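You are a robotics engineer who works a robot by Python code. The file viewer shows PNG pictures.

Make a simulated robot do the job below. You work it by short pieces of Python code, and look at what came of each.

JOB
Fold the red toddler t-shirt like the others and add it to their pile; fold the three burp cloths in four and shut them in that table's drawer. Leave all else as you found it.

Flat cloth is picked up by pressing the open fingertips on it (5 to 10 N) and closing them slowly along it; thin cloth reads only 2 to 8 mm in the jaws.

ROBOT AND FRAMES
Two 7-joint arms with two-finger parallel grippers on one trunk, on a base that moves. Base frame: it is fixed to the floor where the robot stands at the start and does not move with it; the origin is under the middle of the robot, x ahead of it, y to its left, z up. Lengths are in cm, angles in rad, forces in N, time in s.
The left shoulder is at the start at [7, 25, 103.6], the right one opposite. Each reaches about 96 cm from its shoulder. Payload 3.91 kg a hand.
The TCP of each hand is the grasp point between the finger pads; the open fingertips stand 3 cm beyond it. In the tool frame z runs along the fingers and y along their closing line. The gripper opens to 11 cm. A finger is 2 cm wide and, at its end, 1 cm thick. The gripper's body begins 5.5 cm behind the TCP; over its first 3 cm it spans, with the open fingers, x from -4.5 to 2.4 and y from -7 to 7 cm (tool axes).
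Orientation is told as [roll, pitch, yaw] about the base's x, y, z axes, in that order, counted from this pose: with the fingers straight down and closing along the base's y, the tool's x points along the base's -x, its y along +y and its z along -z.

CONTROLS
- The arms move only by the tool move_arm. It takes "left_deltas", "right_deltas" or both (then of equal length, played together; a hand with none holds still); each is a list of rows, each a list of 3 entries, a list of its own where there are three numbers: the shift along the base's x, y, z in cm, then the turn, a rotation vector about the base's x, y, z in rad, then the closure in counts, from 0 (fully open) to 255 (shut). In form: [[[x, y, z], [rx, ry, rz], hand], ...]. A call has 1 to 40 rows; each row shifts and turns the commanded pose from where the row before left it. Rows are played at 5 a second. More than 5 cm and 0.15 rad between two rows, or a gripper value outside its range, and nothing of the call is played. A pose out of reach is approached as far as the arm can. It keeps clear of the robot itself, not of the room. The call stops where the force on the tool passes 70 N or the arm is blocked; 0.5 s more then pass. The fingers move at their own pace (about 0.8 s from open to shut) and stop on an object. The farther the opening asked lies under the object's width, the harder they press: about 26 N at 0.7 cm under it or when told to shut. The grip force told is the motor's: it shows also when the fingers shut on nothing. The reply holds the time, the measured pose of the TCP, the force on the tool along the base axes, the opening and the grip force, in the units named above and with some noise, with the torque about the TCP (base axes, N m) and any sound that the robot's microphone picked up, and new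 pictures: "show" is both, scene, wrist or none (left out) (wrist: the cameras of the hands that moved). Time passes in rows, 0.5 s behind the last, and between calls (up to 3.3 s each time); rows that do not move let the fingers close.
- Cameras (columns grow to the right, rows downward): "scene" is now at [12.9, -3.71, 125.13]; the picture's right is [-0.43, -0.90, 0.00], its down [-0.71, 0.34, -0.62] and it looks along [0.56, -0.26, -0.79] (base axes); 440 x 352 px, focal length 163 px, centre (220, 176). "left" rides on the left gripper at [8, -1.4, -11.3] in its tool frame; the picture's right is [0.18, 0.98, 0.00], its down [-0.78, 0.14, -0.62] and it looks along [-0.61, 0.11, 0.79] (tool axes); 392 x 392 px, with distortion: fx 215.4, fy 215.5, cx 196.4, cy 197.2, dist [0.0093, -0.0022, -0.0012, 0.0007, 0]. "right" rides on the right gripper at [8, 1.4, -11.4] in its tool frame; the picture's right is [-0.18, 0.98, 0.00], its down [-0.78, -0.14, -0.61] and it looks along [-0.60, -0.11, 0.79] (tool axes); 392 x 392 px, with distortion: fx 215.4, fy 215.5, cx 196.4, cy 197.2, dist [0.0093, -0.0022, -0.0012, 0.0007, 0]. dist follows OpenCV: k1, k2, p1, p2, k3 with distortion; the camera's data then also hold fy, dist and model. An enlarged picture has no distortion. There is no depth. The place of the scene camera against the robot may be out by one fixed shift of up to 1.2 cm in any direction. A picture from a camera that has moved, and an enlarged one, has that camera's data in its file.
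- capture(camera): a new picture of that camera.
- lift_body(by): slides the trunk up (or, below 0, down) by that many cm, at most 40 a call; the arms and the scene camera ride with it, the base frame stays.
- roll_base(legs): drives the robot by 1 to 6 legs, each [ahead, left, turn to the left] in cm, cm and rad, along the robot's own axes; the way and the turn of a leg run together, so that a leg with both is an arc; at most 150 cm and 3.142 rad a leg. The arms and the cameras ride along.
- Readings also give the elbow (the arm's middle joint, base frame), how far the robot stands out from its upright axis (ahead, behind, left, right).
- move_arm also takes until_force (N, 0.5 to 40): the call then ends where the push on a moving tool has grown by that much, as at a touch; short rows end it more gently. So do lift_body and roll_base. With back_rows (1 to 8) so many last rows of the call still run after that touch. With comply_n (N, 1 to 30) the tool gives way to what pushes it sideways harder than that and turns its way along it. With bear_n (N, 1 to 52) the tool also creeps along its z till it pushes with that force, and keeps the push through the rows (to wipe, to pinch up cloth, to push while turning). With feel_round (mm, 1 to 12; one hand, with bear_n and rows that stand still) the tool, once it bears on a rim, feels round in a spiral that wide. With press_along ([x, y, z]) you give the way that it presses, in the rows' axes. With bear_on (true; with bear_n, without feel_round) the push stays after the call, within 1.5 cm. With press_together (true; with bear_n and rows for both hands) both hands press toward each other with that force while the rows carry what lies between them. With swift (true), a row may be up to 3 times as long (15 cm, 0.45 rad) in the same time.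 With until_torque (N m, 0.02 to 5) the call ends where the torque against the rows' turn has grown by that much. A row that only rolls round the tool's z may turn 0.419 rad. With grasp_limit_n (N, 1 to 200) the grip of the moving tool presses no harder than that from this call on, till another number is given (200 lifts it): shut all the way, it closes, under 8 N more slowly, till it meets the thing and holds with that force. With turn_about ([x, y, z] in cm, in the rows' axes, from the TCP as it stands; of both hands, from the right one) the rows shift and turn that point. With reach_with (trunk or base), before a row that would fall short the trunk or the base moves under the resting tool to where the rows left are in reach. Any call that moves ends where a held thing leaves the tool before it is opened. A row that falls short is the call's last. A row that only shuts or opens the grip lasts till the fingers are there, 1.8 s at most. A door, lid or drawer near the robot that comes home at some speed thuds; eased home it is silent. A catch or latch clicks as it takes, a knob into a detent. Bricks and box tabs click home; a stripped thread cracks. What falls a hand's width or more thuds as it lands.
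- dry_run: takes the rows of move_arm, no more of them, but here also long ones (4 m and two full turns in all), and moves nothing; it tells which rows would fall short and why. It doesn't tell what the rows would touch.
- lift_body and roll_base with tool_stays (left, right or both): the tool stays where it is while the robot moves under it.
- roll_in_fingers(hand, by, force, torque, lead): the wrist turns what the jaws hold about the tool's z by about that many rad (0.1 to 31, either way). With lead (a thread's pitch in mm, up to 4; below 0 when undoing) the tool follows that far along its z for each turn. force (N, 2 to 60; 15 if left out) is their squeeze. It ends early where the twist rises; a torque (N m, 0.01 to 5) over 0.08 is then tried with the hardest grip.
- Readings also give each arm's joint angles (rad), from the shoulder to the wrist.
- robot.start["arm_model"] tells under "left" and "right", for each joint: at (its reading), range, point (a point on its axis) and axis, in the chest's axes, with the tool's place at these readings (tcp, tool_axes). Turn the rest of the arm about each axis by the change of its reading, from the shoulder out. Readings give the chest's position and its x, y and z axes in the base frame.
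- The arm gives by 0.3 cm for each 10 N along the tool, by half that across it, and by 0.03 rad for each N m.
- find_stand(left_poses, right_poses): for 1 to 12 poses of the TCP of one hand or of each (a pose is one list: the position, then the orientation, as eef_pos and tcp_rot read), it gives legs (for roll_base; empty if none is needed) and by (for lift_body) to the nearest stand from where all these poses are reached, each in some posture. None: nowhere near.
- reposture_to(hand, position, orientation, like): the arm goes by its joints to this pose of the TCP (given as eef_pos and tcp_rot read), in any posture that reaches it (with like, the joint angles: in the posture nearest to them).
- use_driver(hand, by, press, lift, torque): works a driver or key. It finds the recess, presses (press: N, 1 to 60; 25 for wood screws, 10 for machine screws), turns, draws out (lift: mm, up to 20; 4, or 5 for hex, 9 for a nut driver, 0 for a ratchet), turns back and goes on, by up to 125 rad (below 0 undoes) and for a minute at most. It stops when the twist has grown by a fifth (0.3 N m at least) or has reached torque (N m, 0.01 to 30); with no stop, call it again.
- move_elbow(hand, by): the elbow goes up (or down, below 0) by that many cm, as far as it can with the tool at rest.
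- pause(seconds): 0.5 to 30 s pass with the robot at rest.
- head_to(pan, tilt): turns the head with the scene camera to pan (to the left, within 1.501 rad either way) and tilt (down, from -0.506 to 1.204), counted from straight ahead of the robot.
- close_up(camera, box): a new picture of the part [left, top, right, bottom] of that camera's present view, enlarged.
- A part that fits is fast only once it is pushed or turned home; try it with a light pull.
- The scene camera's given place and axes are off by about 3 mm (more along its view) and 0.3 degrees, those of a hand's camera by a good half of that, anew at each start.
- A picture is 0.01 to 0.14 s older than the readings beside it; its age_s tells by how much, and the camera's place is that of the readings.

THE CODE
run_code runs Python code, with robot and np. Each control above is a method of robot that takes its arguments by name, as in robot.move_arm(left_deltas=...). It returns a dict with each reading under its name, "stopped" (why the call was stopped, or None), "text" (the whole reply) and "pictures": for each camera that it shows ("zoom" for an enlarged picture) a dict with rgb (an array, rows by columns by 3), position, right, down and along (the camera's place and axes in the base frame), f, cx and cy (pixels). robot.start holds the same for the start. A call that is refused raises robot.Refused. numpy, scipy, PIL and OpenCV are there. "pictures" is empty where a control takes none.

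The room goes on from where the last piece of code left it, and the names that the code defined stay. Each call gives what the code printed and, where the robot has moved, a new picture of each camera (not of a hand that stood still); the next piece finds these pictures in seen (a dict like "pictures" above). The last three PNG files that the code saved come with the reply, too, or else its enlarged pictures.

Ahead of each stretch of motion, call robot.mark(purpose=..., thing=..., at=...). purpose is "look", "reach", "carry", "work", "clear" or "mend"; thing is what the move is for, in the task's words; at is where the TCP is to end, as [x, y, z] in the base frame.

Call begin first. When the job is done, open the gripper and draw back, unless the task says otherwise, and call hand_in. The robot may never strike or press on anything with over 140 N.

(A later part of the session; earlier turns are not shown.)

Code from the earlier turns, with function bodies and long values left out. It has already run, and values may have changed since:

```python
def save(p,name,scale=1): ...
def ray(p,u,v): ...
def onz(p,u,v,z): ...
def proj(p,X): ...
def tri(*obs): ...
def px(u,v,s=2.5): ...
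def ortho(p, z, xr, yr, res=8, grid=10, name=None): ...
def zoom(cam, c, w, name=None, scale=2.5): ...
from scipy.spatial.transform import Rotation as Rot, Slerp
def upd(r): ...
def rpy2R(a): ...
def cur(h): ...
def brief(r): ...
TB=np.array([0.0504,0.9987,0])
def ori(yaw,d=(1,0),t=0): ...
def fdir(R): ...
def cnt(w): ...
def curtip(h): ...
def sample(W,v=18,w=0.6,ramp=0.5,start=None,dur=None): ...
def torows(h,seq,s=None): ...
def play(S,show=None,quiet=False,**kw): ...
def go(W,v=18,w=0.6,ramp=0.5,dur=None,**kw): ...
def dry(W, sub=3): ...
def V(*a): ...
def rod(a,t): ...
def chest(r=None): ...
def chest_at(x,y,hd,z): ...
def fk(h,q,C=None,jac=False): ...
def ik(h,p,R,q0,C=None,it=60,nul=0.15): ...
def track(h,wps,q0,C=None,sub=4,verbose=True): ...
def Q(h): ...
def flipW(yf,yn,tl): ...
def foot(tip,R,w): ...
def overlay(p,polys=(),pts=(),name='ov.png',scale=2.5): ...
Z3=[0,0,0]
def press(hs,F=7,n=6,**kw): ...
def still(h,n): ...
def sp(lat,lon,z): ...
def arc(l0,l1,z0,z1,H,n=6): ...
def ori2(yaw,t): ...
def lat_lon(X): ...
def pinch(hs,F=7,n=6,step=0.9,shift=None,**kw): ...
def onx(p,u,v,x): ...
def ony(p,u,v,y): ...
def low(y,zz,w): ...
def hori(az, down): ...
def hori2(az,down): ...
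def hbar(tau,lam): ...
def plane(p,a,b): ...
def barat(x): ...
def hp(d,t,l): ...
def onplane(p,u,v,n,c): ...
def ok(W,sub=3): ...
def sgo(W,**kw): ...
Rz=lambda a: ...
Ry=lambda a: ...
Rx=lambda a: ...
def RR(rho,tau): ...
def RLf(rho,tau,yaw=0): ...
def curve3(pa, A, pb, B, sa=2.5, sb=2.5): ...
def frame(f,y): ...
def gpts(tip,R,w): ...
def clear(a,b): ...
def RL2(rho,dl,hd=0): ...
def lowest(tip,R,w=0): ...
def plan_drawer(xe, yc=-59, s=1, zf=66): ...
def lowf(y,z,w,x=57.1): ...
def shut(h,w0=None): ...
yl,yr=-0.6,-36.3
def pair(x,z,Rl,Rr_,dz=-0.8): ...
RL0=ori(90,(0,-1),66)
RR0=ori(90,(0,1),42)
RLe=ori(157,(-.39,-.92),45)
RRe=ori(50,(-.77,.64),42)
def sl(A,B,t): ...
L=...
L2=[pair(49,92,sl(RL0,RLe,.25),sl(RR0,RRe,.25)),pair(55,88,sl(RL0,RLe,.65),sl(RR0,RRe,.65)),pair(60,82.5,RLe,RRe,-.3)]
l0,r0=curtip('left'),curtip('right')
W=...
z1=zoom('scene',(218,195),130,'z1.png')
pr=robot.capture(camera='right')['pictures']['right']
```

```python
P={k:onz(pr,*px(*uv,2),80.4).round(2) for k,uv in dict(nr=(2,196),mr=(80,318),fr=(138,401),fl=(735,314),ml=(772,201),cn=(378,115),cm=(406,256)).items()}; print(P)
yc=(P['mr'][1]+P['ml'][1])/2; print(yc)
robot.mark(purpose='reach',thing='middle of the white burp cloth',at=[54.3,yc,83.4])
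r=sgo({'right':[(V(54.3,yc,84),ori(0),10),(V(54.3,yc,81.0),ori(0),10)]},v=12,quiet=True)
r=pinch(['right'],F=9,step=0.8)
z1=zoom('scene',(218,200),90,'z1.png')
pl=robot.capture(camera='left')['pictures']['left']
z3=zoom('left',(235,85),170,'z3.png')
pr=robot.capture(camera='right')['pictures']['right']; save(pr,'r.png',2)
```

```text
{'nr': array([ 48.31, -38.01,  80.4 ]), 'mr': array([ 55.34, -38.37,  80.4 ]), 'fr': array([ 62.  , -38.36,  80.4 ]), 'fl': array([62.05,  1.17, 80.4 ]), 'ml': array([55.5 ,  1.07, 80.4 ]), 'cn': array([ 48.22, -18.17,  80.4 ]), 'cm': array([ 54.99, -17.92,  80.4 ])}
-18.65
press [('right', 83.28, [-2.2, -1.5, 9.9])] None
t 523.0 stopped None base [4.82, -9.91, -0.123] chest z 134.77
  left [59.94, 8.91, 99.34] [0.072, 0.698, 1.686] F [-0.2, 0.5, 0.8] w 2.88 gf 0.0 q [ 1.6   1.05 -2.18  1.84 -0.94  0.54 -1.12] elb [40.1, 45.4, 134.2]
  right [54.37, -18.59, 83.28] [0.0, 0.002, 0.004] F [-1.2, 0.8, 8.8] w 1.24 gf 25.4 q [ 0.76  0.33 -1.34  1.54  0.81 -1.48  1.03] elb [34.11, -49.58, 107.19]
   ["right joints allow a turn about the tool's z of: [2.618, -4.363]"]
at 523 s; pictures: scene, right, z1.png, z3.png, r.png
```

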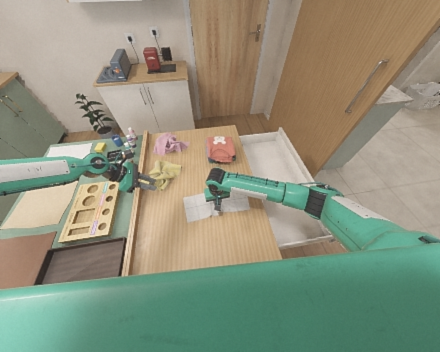

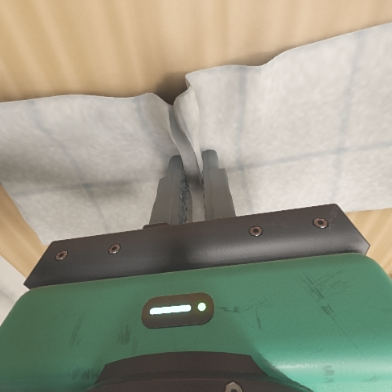

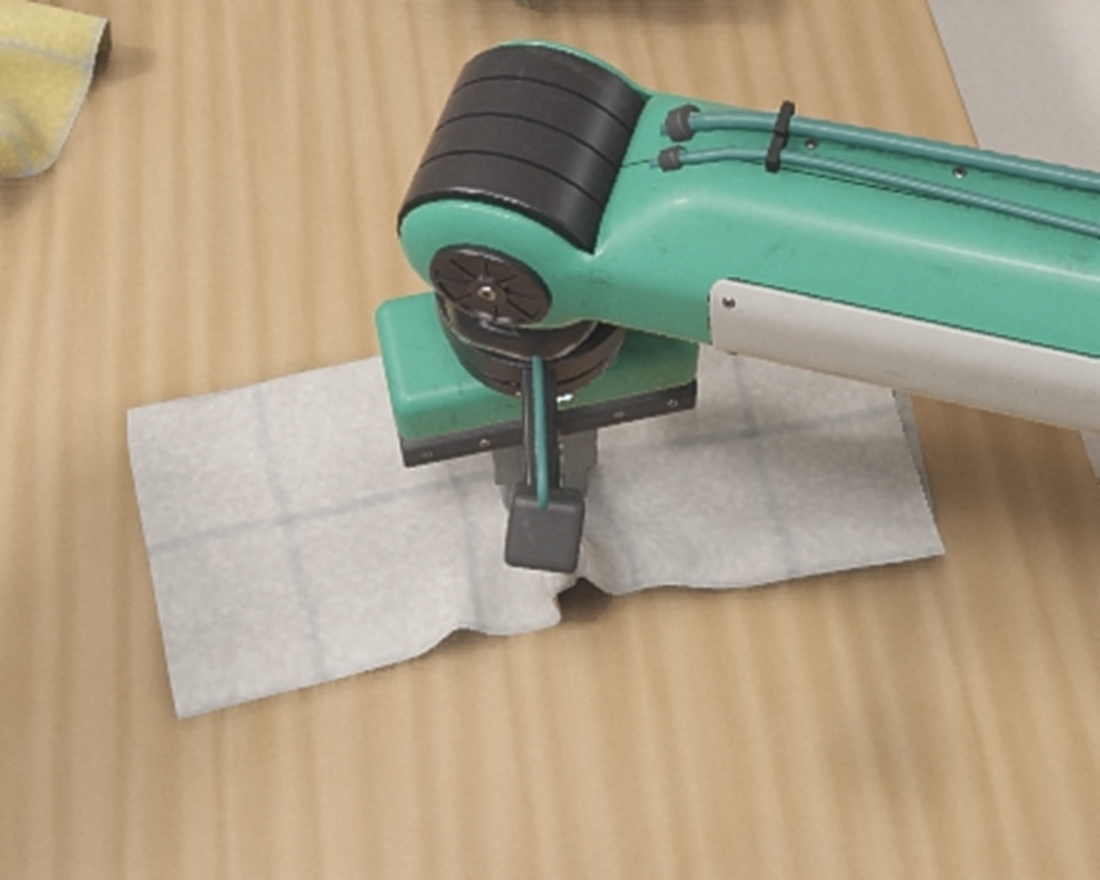

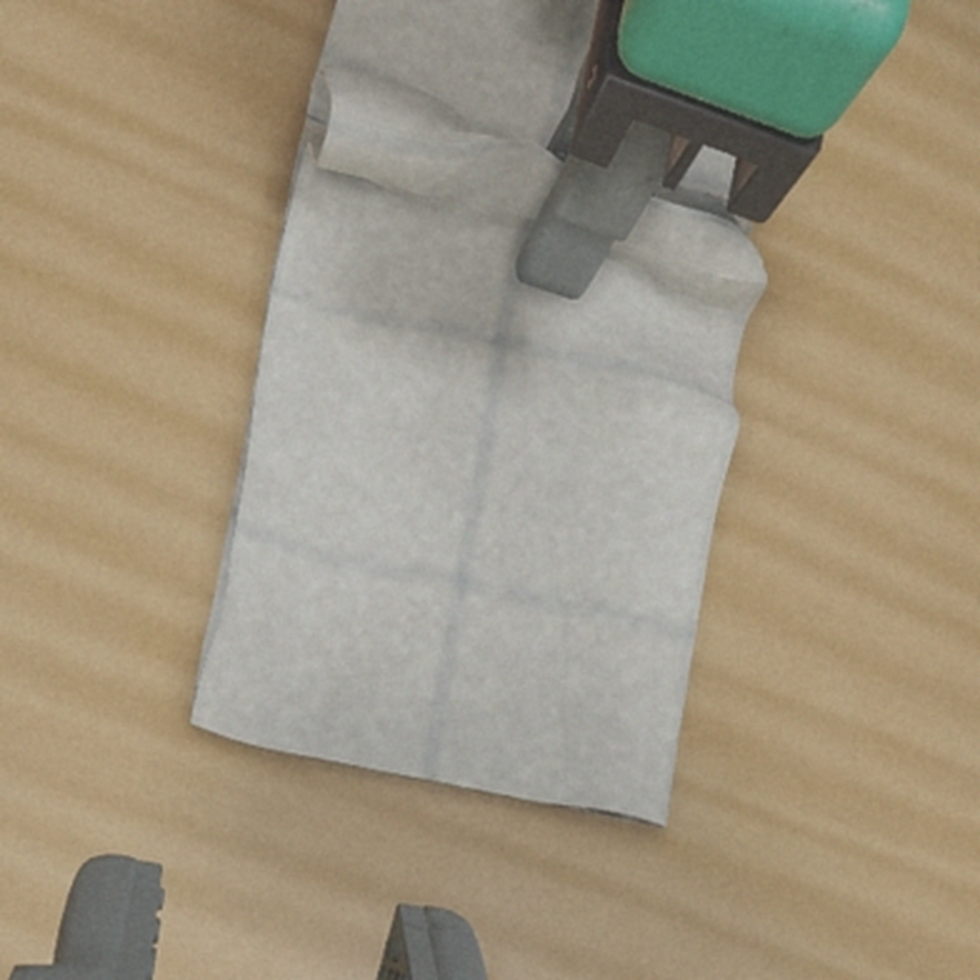

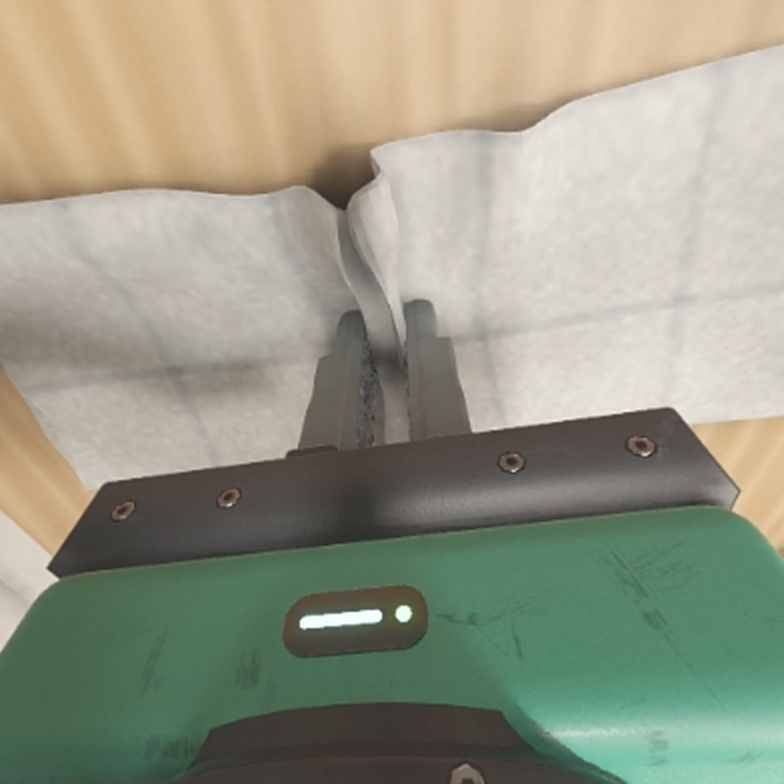

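```python
robot.mark(purpose='mend',thing='white burp cloth: merge the two pleats',at=[54.3,yc,84.2])
r=go({'right':[(V(54.3,yc,80.9),ori(0),1.3),(V(54.3,yc,81.2),ori(0),5.5)]},dur=1.2,quiet=True)
z4=zoom('right',(190,130),150,'z4.png')
z3=zoom('left',(245,45),90,'z3.png')
z1=zoom('scene',(218,205),45,'z1.png')
```

```text
at 525 s; pictures: scene, right, z4.png, z3.png, z1.png
```

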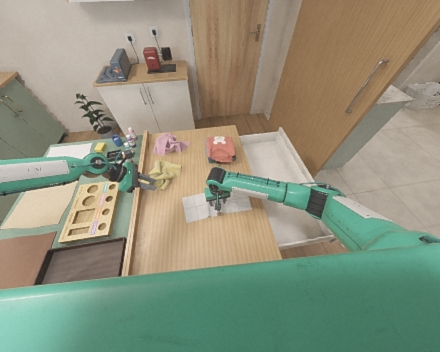

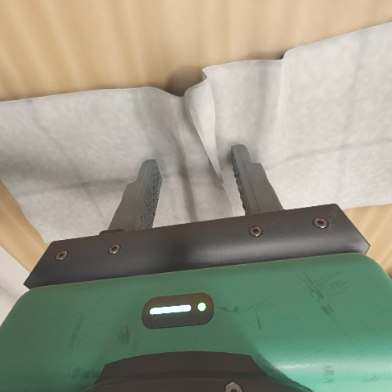

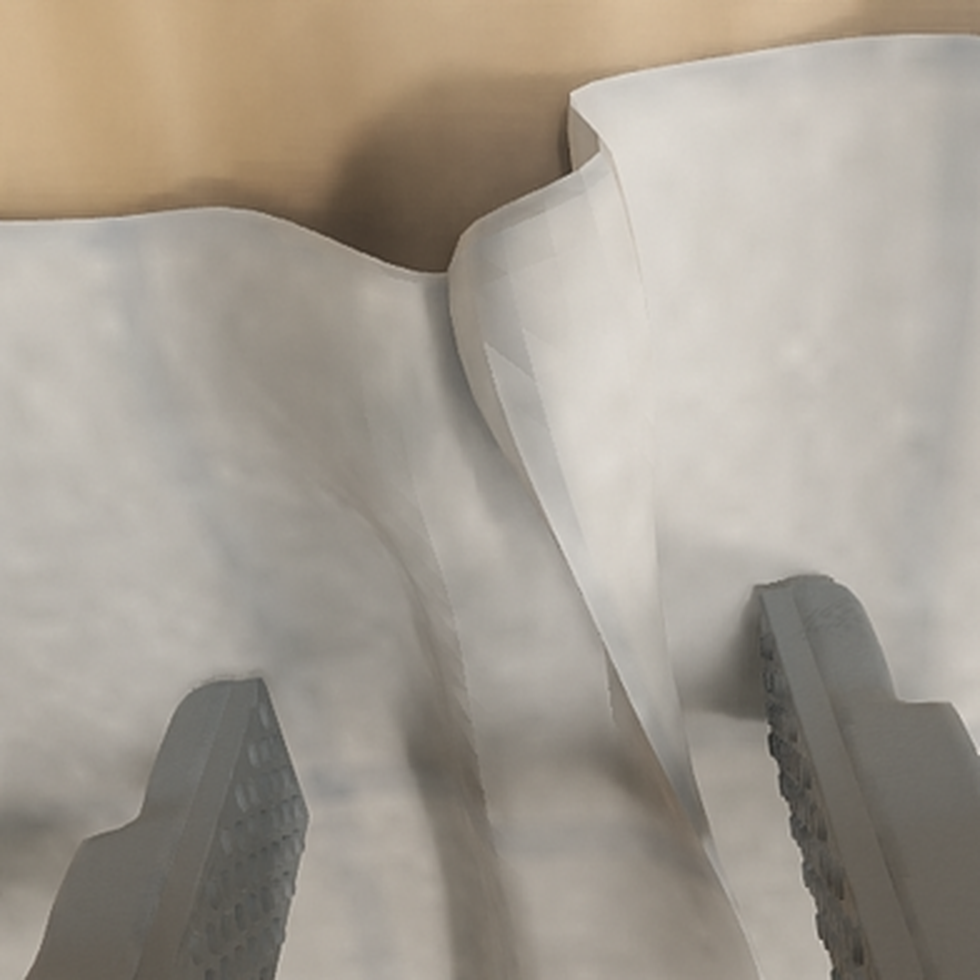

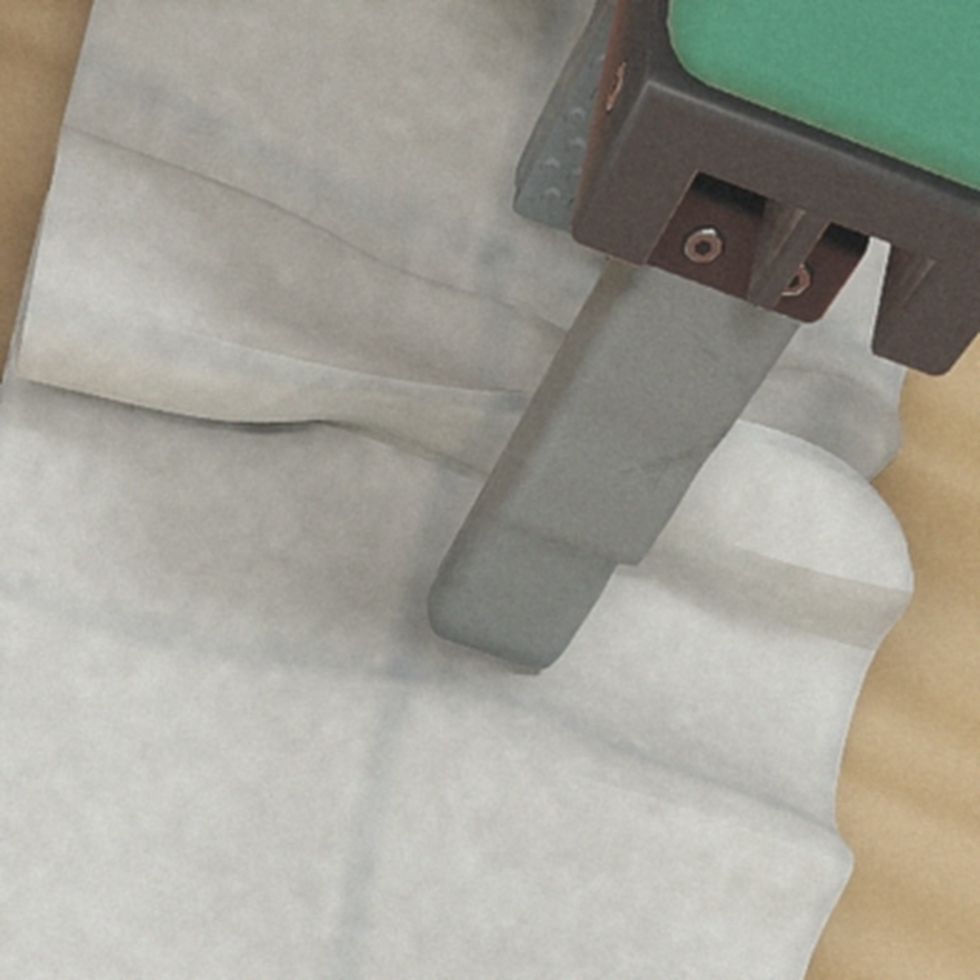

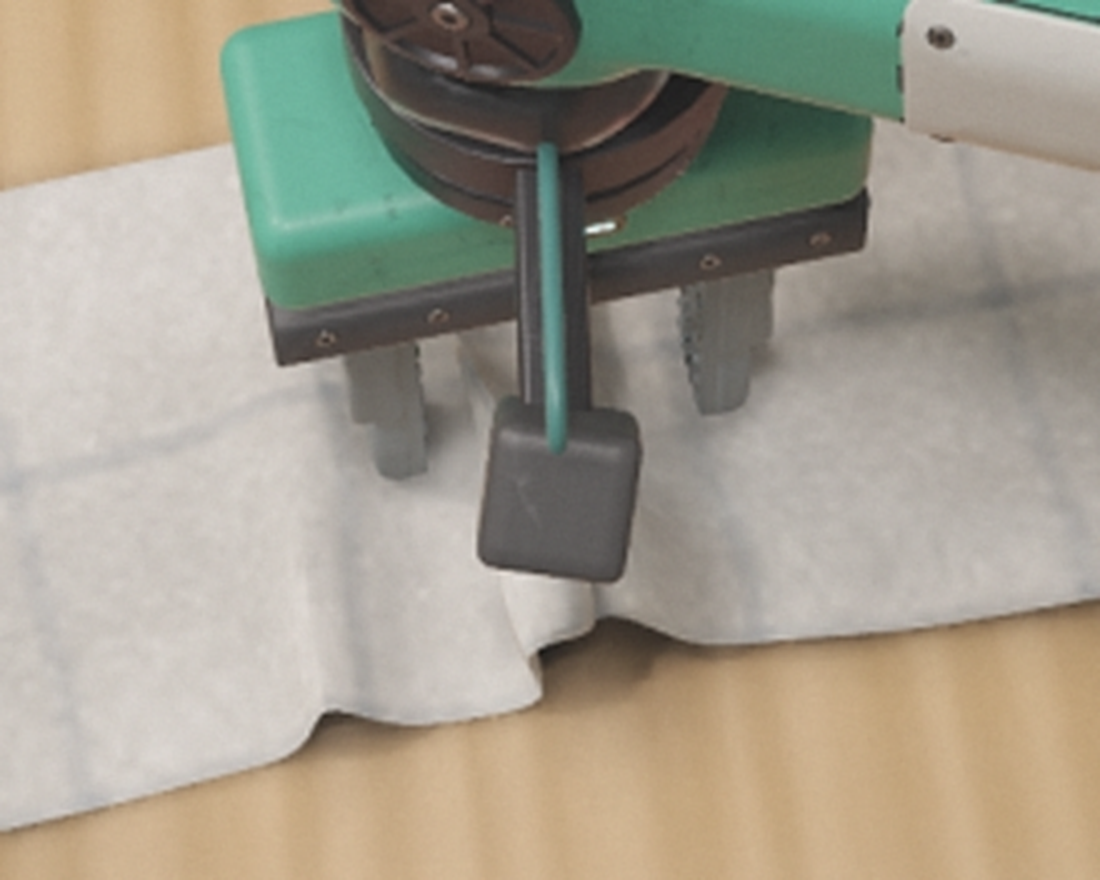

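```python
z1=zoom('scene',(218,195),130)
ortho(z1,80.4,(40,70),(-45,5),res=18,grid=5,name='o.png')
Rp=ori(90,(0,-1),22)
W={'left':[(V(56,-4,87),Rp,5),(V(55,-7.5,81.1),Rp,5)],'right':[(V(54.5,-21.5,85),ori(0),5),(V(54.8,-28.3,81.1),ori(0),4)]}
print(clear(W['left'][-1],W['right'][-1]),clear(W['left'][0],W['right'][0]))
W={'left':[(V(58,2,92),ori(92,(0,-1),32),4)]+W['left'],'right':[(V(54.3,-18.7,84.5),ori(0),5.5),(V(54.6,-26,85),ori(0),4.5),W['right'][-1]]}
robot.mark(purpose='mend',thing='white burp cloth: draw the pleats flat',at=[54.8,-28.3,83.4])
r=sgo(W,v=13,quiet=True)
r=press(['left'],F=7,n=5,bear_on=True,press_along=[0,0,-1])
r=press(['right'],F=6,n=5)
rows=[[(-d*TB).tolist(),Z3,int(round(cnt(4)))] for d in (0.5,1.1,1.4,1.4,1.4,1.3,1.0,.6)]
r=upd(robot.move_arm(right_deltas=rows,bear_n=6)); brief(r)
z1=zoom('scene',(228,195),130,'z1.png')
ortho(z1,80.4,(40,70),(-50,5),res=18,grid=5,name='o2.png');
```

```text
8.724907909591732 6.857434269042023
t 529.3 stopped None base [4.82, -9.9, -0.123] chest z 134.85
  left [55.0, -6.52, 83.46] [-0.003, 0.389, 1.567] F [-1.8, 1.7, 8.3] w 5.04 gf 0.1 q [ 1.31  0.54 -2.17  1.7  -1.92  0.52 -0.12] elb [50.59, 29.11, 124.71]
  right [54.75, -28.25, 84.09] [0.002, -0.002, -0.004] F [-0.6, 0.7, 0.3] w 4.0 gf 0.1 q [ 0.74  0.52 -1.28  1.63  0.86 -1.45  0.92] elb [31.13, -56.4, 109.1]
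   ["left joints allow a turn about the tool's z of: [3.142, -4.189]"]
t 530.6 stopped None base [4.82, -9.91, -0.123] chest z 134.86
  left [54.99, -6.52, 83.46] [-0.005, 0.389, 1.567] F [-1.3, 1.3, 7.7] w 5.04 gf 0.0 q [ 1.31  0.54 -2.17  1.7  -1.92  0.52 -0.12] elb [50.6, 29.11, 124.6]
  right [54.78, -28.22, 83.33] [0.004, -0.002, -0.004] F [-1.0, 1.0, 6.7] w 4.0 gf 0.1 q [ 0.74  0.52 -1.28  1.61  0.85 -1.43  0.92] elb [30.9, -56.21, 108.79]
   ["right joints allow a turn about the tool's z of: [2.967, -4.189]"]
t 532.6 stopped None base [4.82, -9.9, -0.123] chest z 134.84
  left [55.0, -6.6, 83.45] [-0.005, 0.393, 1.565] F [-0.8, -1.1, 6.7] w 5.01 gf 0.0 q [ 1.31  0.54 -2.16  1.7  -1.92  0.52 -0.12] elb [50.6, 29.11, 124.6]
  right [54.37, -36.66, 83.4] [0.007, -0.006, -0.002] F [0.0, 5.4, 6.3] w 3.96 gf 0.1 q [ 0.71  0.68 -1.23  1.64  0.91 -1.37  0.79] elb [27.48, -61.4, 110.79]
   ["right joints allow a turn about the tool's z of: [3.142, -4.014]"]
at 533 s; pictures: scene, right, left, o.png, z1.png, o2.png
```

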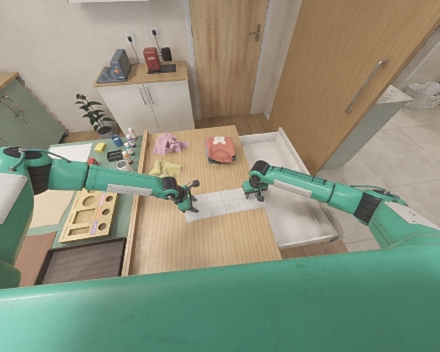

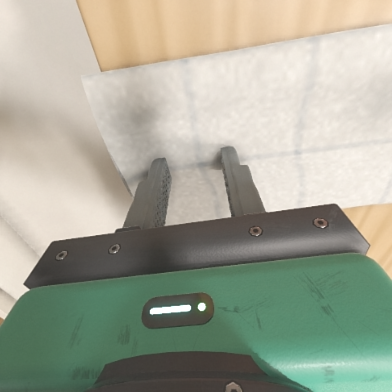

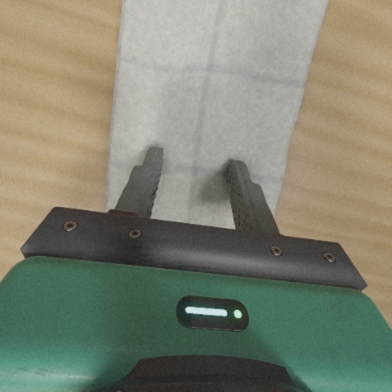

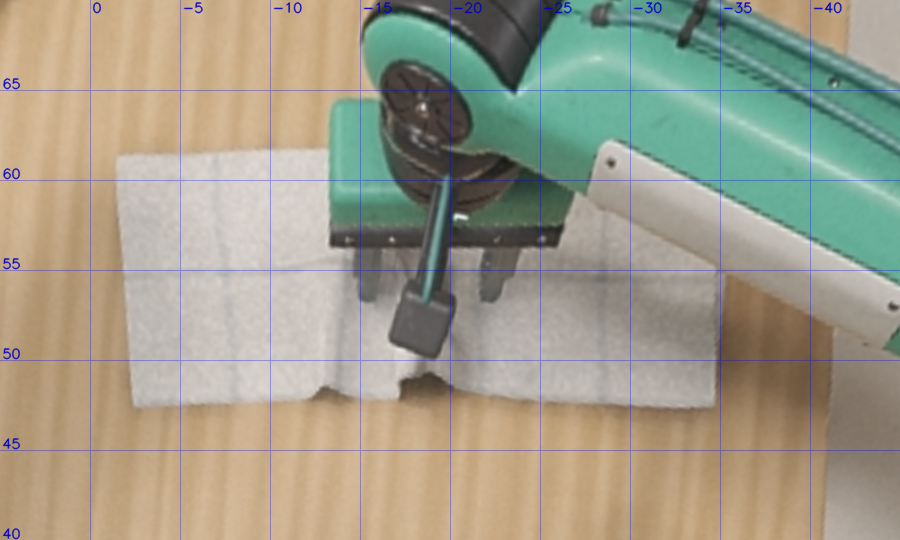

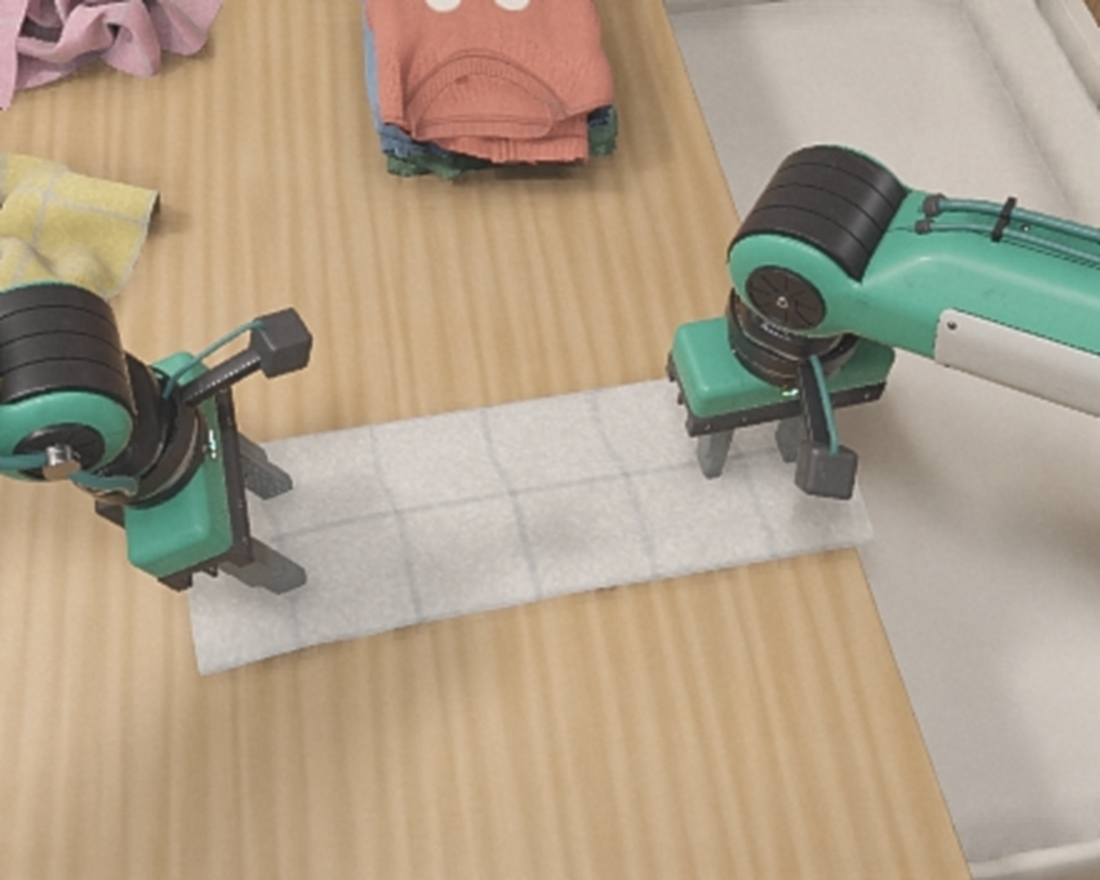

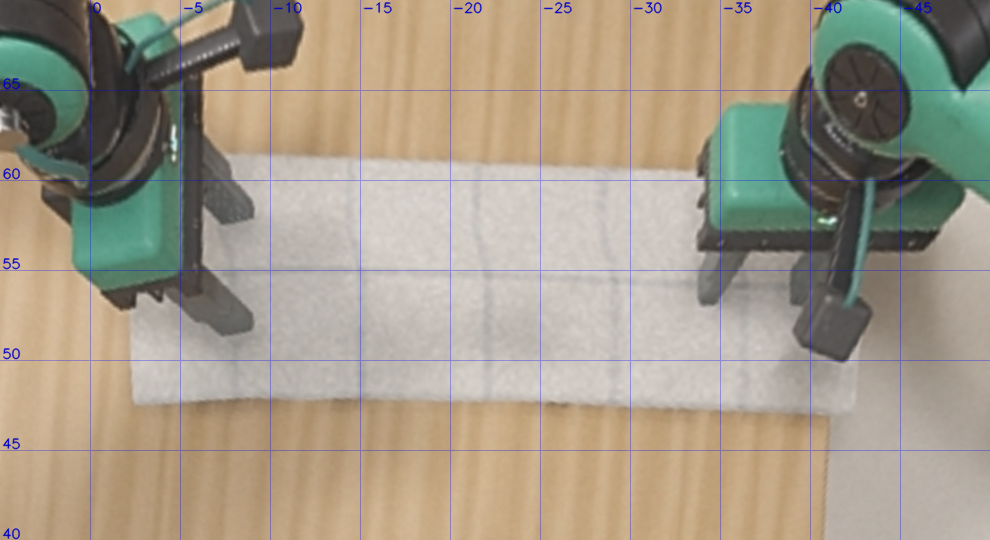

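```python
robot.mark(purpose='clear',thing='white burp cloth',at=[60,6,100])
r=sgo({'left':[(V(55.3,-6.5,86),Rp,5),(V(60,4,98),ori(80,(0,-1),25),3)]},v=18,quiet=True)
robot.mark(purpose='work',thing='slide the white burp cloth over the table edge',at=[54.3,-38.6,83.4])
rows=[[(-d*TB).tolist(),Z3,int(round(cnt(4)))] for d in (0.7,0.9,0.6)]
r=upd(robot.move_arm(right_deltas=rows,bear_n=5))
RE=ori(-2,TB,75)
robot.mark(purpose='reach',thing='overhanging end of the white burp cloth',at=[54,-52,80.5])
r=sgo({'right':[(V(54.2,-39.3,84),ori(0,TB,3),4.5),(V(54.1,-44,90),ori(-1,TB,38),5.5),(V(54,-49,93),RE,6)]},v=18,w=0.7,quiet=True)
r=upd(robot.lift_body(by=-14,tool_stays='left')); brief(r)
pr=robot.capture(camera='right')['pictures']['right']; save(pr,'r.png',2.5)
z1=zoom('scene',(255,178),70,'z1.png')
```

```text
t 542.3 stopped None base [4.82, -9.91, -0.123] chest z 121.1
  left [59.96, 5.33, 100.65] [-0.077, 0.424, 1.384] F [-0.4, 0.7, 0.7] w 3.01 gf 0.1 q [ 1.86  1.   -2.01  2.01 -1.27  0.96 -0.76] elb [40.92, 44.2, 126.81]
  right [53.82, -52.05, 79.63] [1.304, -0.017, -0.047] F [0.9, 0.5, -3.2] w 6.12 gf 0.1 q [ 0.45  0.88 -0.68  1.16  2.34 -1.49 -0.34] elb [18.08, -66.6, 97.91]
at 542 s; pictures: scene, right, left, r.png, z1.png
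```

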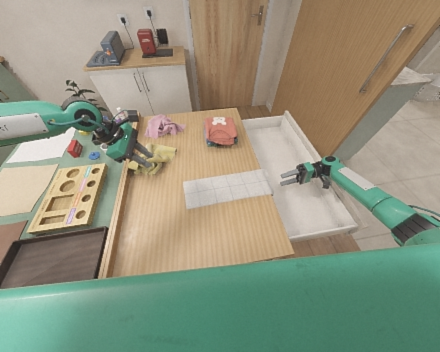

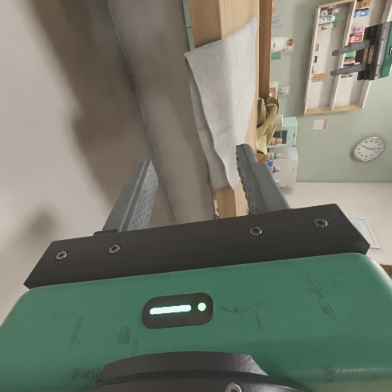

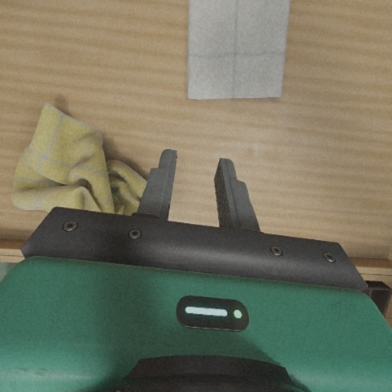

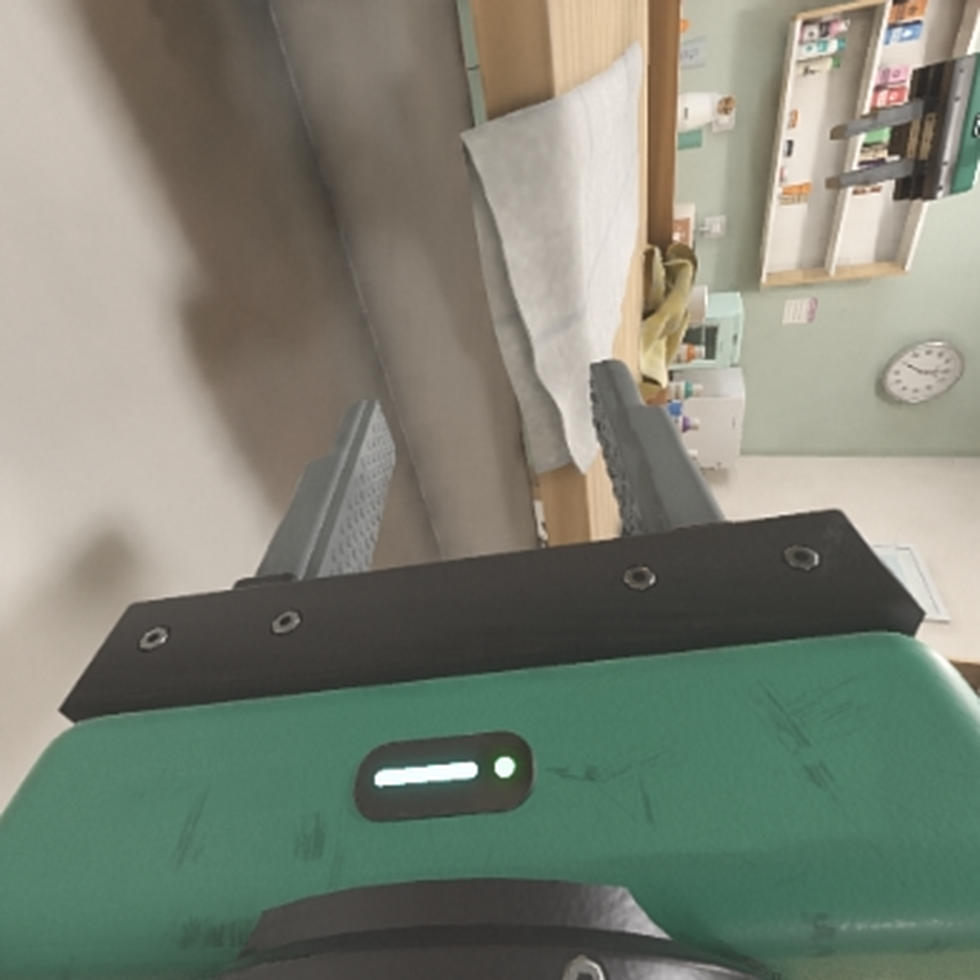

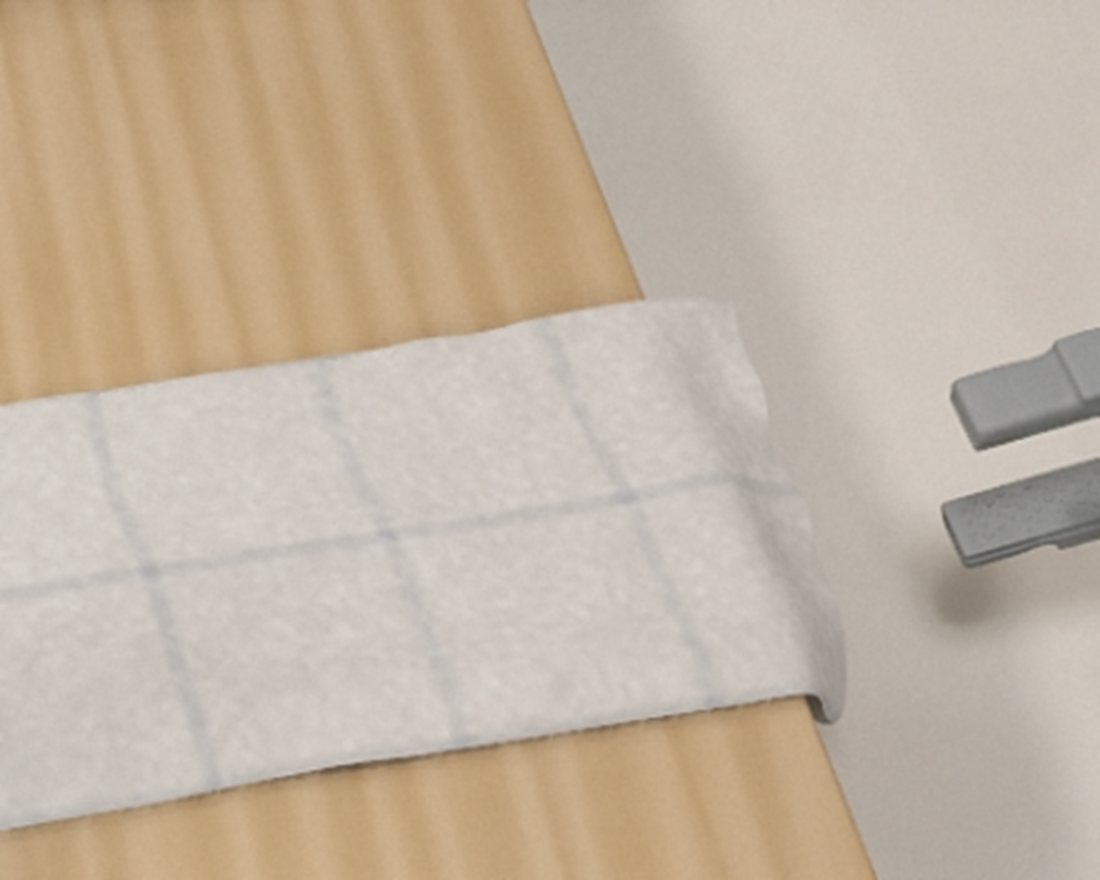

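```python
print('near',tri((z1,*px(832,722)),(pr,*px(463,135))))
print('top far',tri((z1,*px(735,310)),(pr,*px(583,473))))
print('top mid',tri((z1,*px(803,493)),(pr,*px(533,347))))
for y in (-42.0,-42.6,-43.2): print(y,[ony(pr,*px(*uv),y).round(1) for uv in [(478,250),(497,340),(520,410),(537,474)]])
print('edge',[onz(pr,*px(*uv),80).round(1) for uv in [(548,30),(553,90),(590,520)]])
print([onz(z1,*px(*uv),80.2).round(1) for uv in [(640,297),(805,697),(0,405),(0,828)]])
```

```text
near (array([ 47.49, -43.06,  77.28]), [0.22, 0.22])
top far (array([ 59.95, -44.48,  80.41]), [0.19, 0.19])
top mid (array([ 54.03, -44.54,  79.01]), [0.19, 0.19])
-42.0 [array([ 51.5, -42. ,  76.8]), array([ 55.1, -42. ,  76.9]), array([ 58.6, -42. ,  77.4]), array([ 62.4, -42. ,  77.8])]
-42.6 [array([ 51.3, -42.6,  77. ]), array([ 54.8, -42.6,  77.1]), array([ 58.2, -42.6,  77.6]), array([ 61.8, -42.6,  77.9])]
-43.2 [array([ 51.1, -43.2,  77.2]), array([ 54.5, -43.2,  77.3]), array([ 57.8, -43.2,  77.8]), array([ 61.3, -43.2,  78.1])]
edge [array([ 45.7, -41.5,  80. ]), array([ 47.1, -41.4,  80. ]), array([ 66.6, -40.8,  80. ])]
[array([ 61. , -41.8,  80.2]), array([ 46.8, -41.2,  80.2]), array([ 61.3, -21.7,  80.2]), array([ 47.8, -18.7,  80.2])]
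at 542 s; pictures: none, as the robot has not moved
```

```python
cE=RE.apply([0,1,0]); xg=54.3
def lowf(y,z,w,x=None): return (V(x or xg,y,z)+cE*w/2,RE,w)
robot.mark(purpose='reach',thing='overhanging end of the white burp cloth',at=[54.2,-45.6,80.8])
r=sgo({'right':[lowf(-46,75.8,6.2),lowf(-40.9,75.8,6.2)]},v=8,quiet=True)
r=go({'right':[lowf(-41.2,76.6,5.7),lowf(-42.1,77.7,4.3),lowf(-42.6,78.9,2.5)]},dur=2.0,quiet=True)
z5=zoom('right',(196,150),160,'z5.png')
```

```text
at 547 s; pictures: scene, right, z5.png
```

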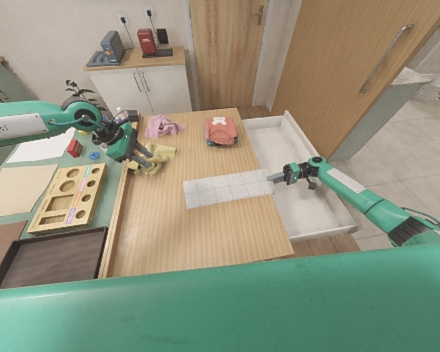

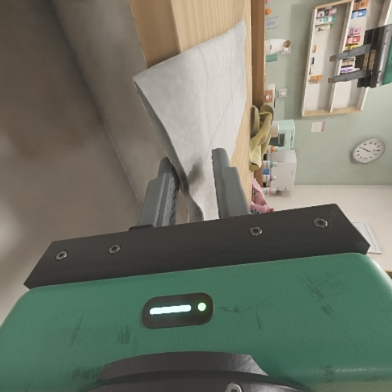

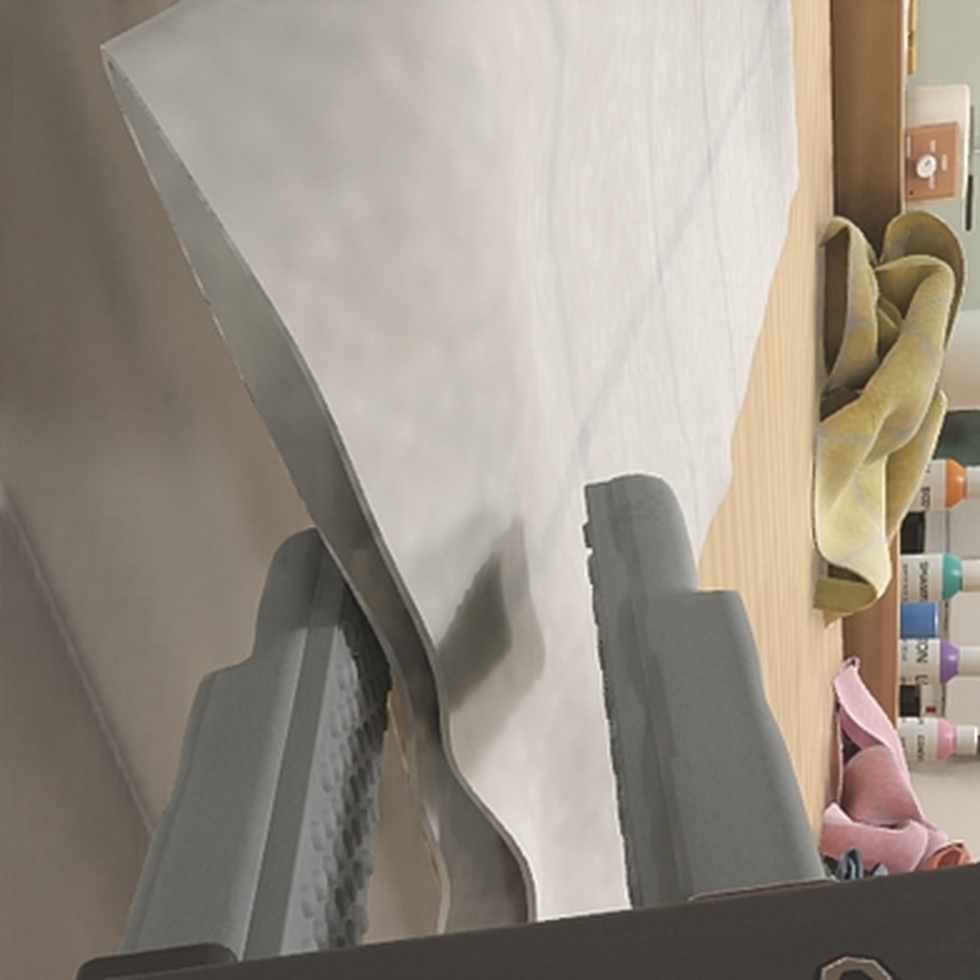

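```python
r=go({'right':[lowf(-42.5,79.7,1.0),lowf(-42.4,80.1,0)]},dur=1.0,quiet=True)
r=upd(robot.move_arm(right_deltas=[[Z3,Z3,255]])); print(r['right_grip_width'],r['right_finger_force'])
z5=zoom('right',(196,150),160,'z5.png')
assert r['right_grip_width']>0.3
W={'right':[(V(54.3,-44.5,88),ori(-2,TB,50),0),(V(54.5,-47,101),ori(-2,TB,22),0),(V(55.5,-52,112),ori(5,TB,8),0),(V(58,-55,114),ori(40,(1,0),3),0),(V(61,-53.5,107.5),ori(87,(1,0),0),0)]}
robot.mark(purpose='carry',thing='white burp cloth to the drawer',at=[61,-53.5,110.5])
r=sgo(W,v=16,w=0.6)
z1=zoom('scene',(285,140),130,'z1.png')
pr=robot.capture(camera='right')['pictures']['right']; save(pr,'r.png',2)
```

```text
0.41 9.4
t 558.9 stopped None base [4.82, -9.91, -0.123] chest z 121.09
  left [59.97, 5.35, 100.54] [-0.077, 0.424, 1.384] F [-0.7, 0.8, 0.8] w 3.01 gf 0.1 q [ 1.86  1.   -2.01  2.01 -1.28  0.96 -0.76] elb [40.9, 44.2, 126.81]
  right [60.99, -53.59, 110.28] [-0.007, -0.005, 1.517] F [-0.7, 0.4, 0.1] w 0.3 gf 6.6 q [ 1.52  0.99 -1.28  1.65  1.56 -1.81 -0.98] elb [28.51, -70.21, 120.5]
   ["right joints allow a turn about the tool's z of: [4.014, -1.92]"]
at 560 s; pictures: scene, right, z5.png, z1.png, r.png
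```

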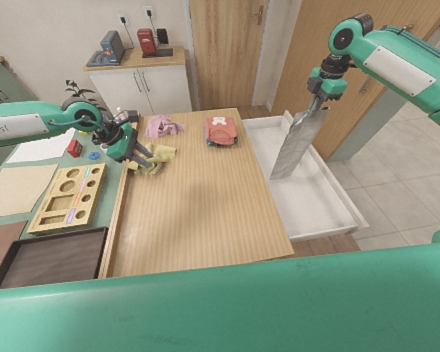

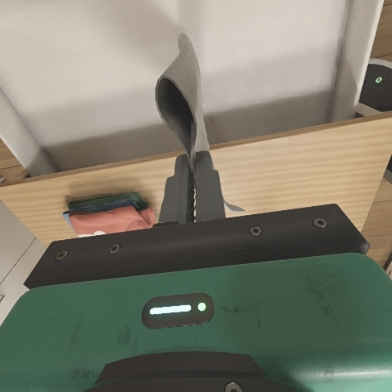

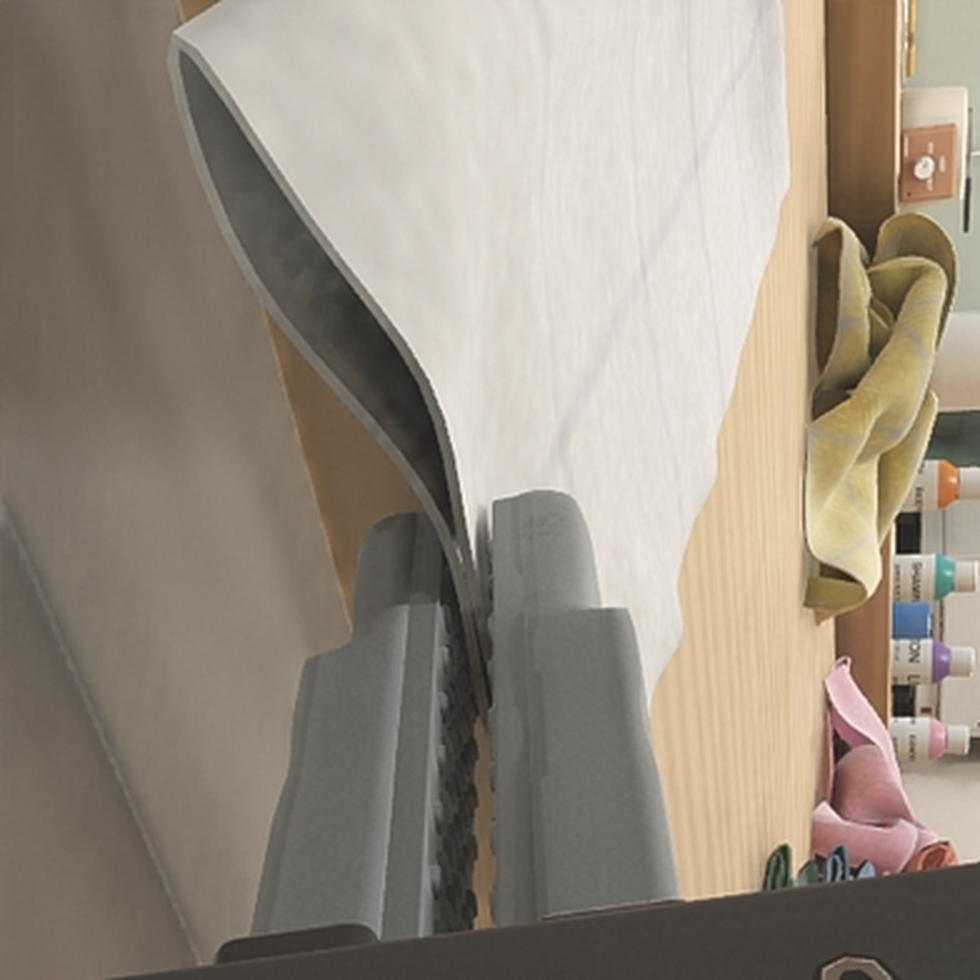

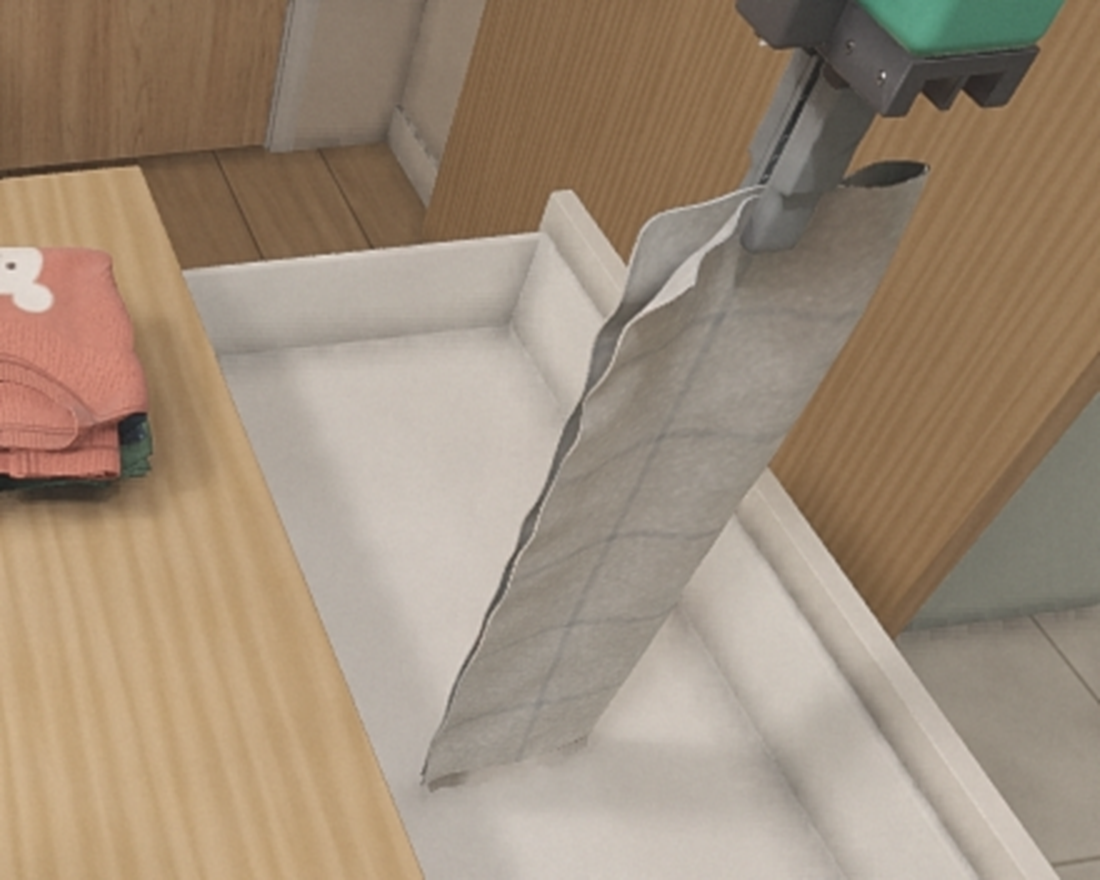

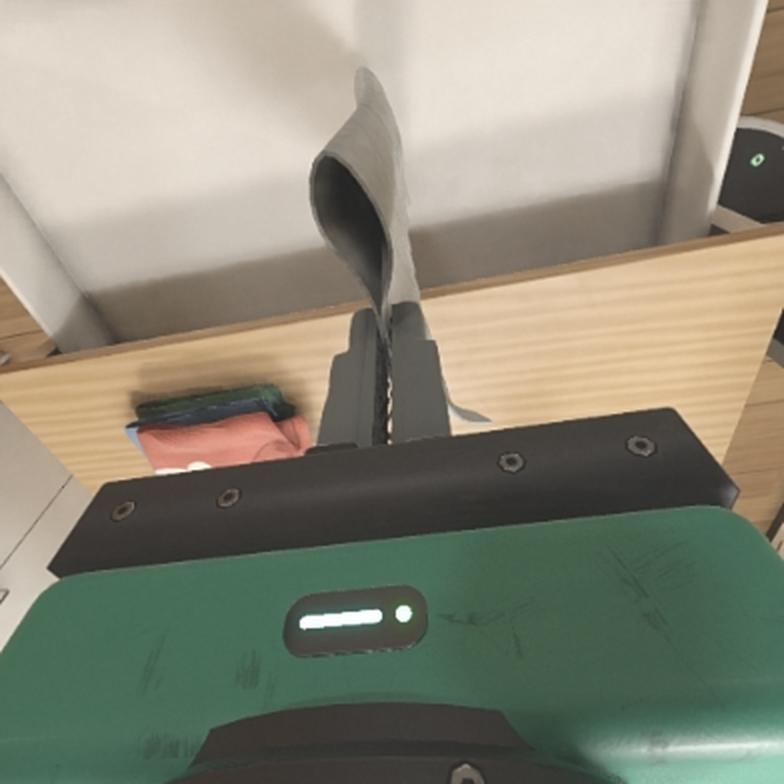

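```python
z2=zoom('scene',(279,176),28,'z2.png')
z4=zoom('right',(190,70),100,'z4.png')
print('hem r',tri((z1,*px(587,738)),(pr,*px(366,67,2))))
print('far floor corner?',tri((z1,*px(217,353)),(pr,*px(92,300,2))))
for z in (65.5,66,67): print(z,onz(pr,*px(660,247,2),z),onz(pr,*px(700,10,2),z),onz(z1,*px(510,326),z))
```

```text
hem r (array([ 61.91, -61.28,  68.21]), [0.39, 0.39])
far floor corner? (array([100.01, -47.32,  72.83]), [0.72, 0.72])
65.5 [ 30.36 -34.24  65.5 ] [ 29.91 -57.59  65.5 ] [105.4 -77.   65.5]
66 [ 30.62 -34.49  66.  ] [ 30.17 -57.63  66.  ] [104.83 -76.58  66.  ]
67 [ 31.13 -34.97  67.  ] [ 30.69 -57.7   67.  ] [103.69 -75.73  67.  ]
at 561 s; pictures: z2.png, z4.png
```

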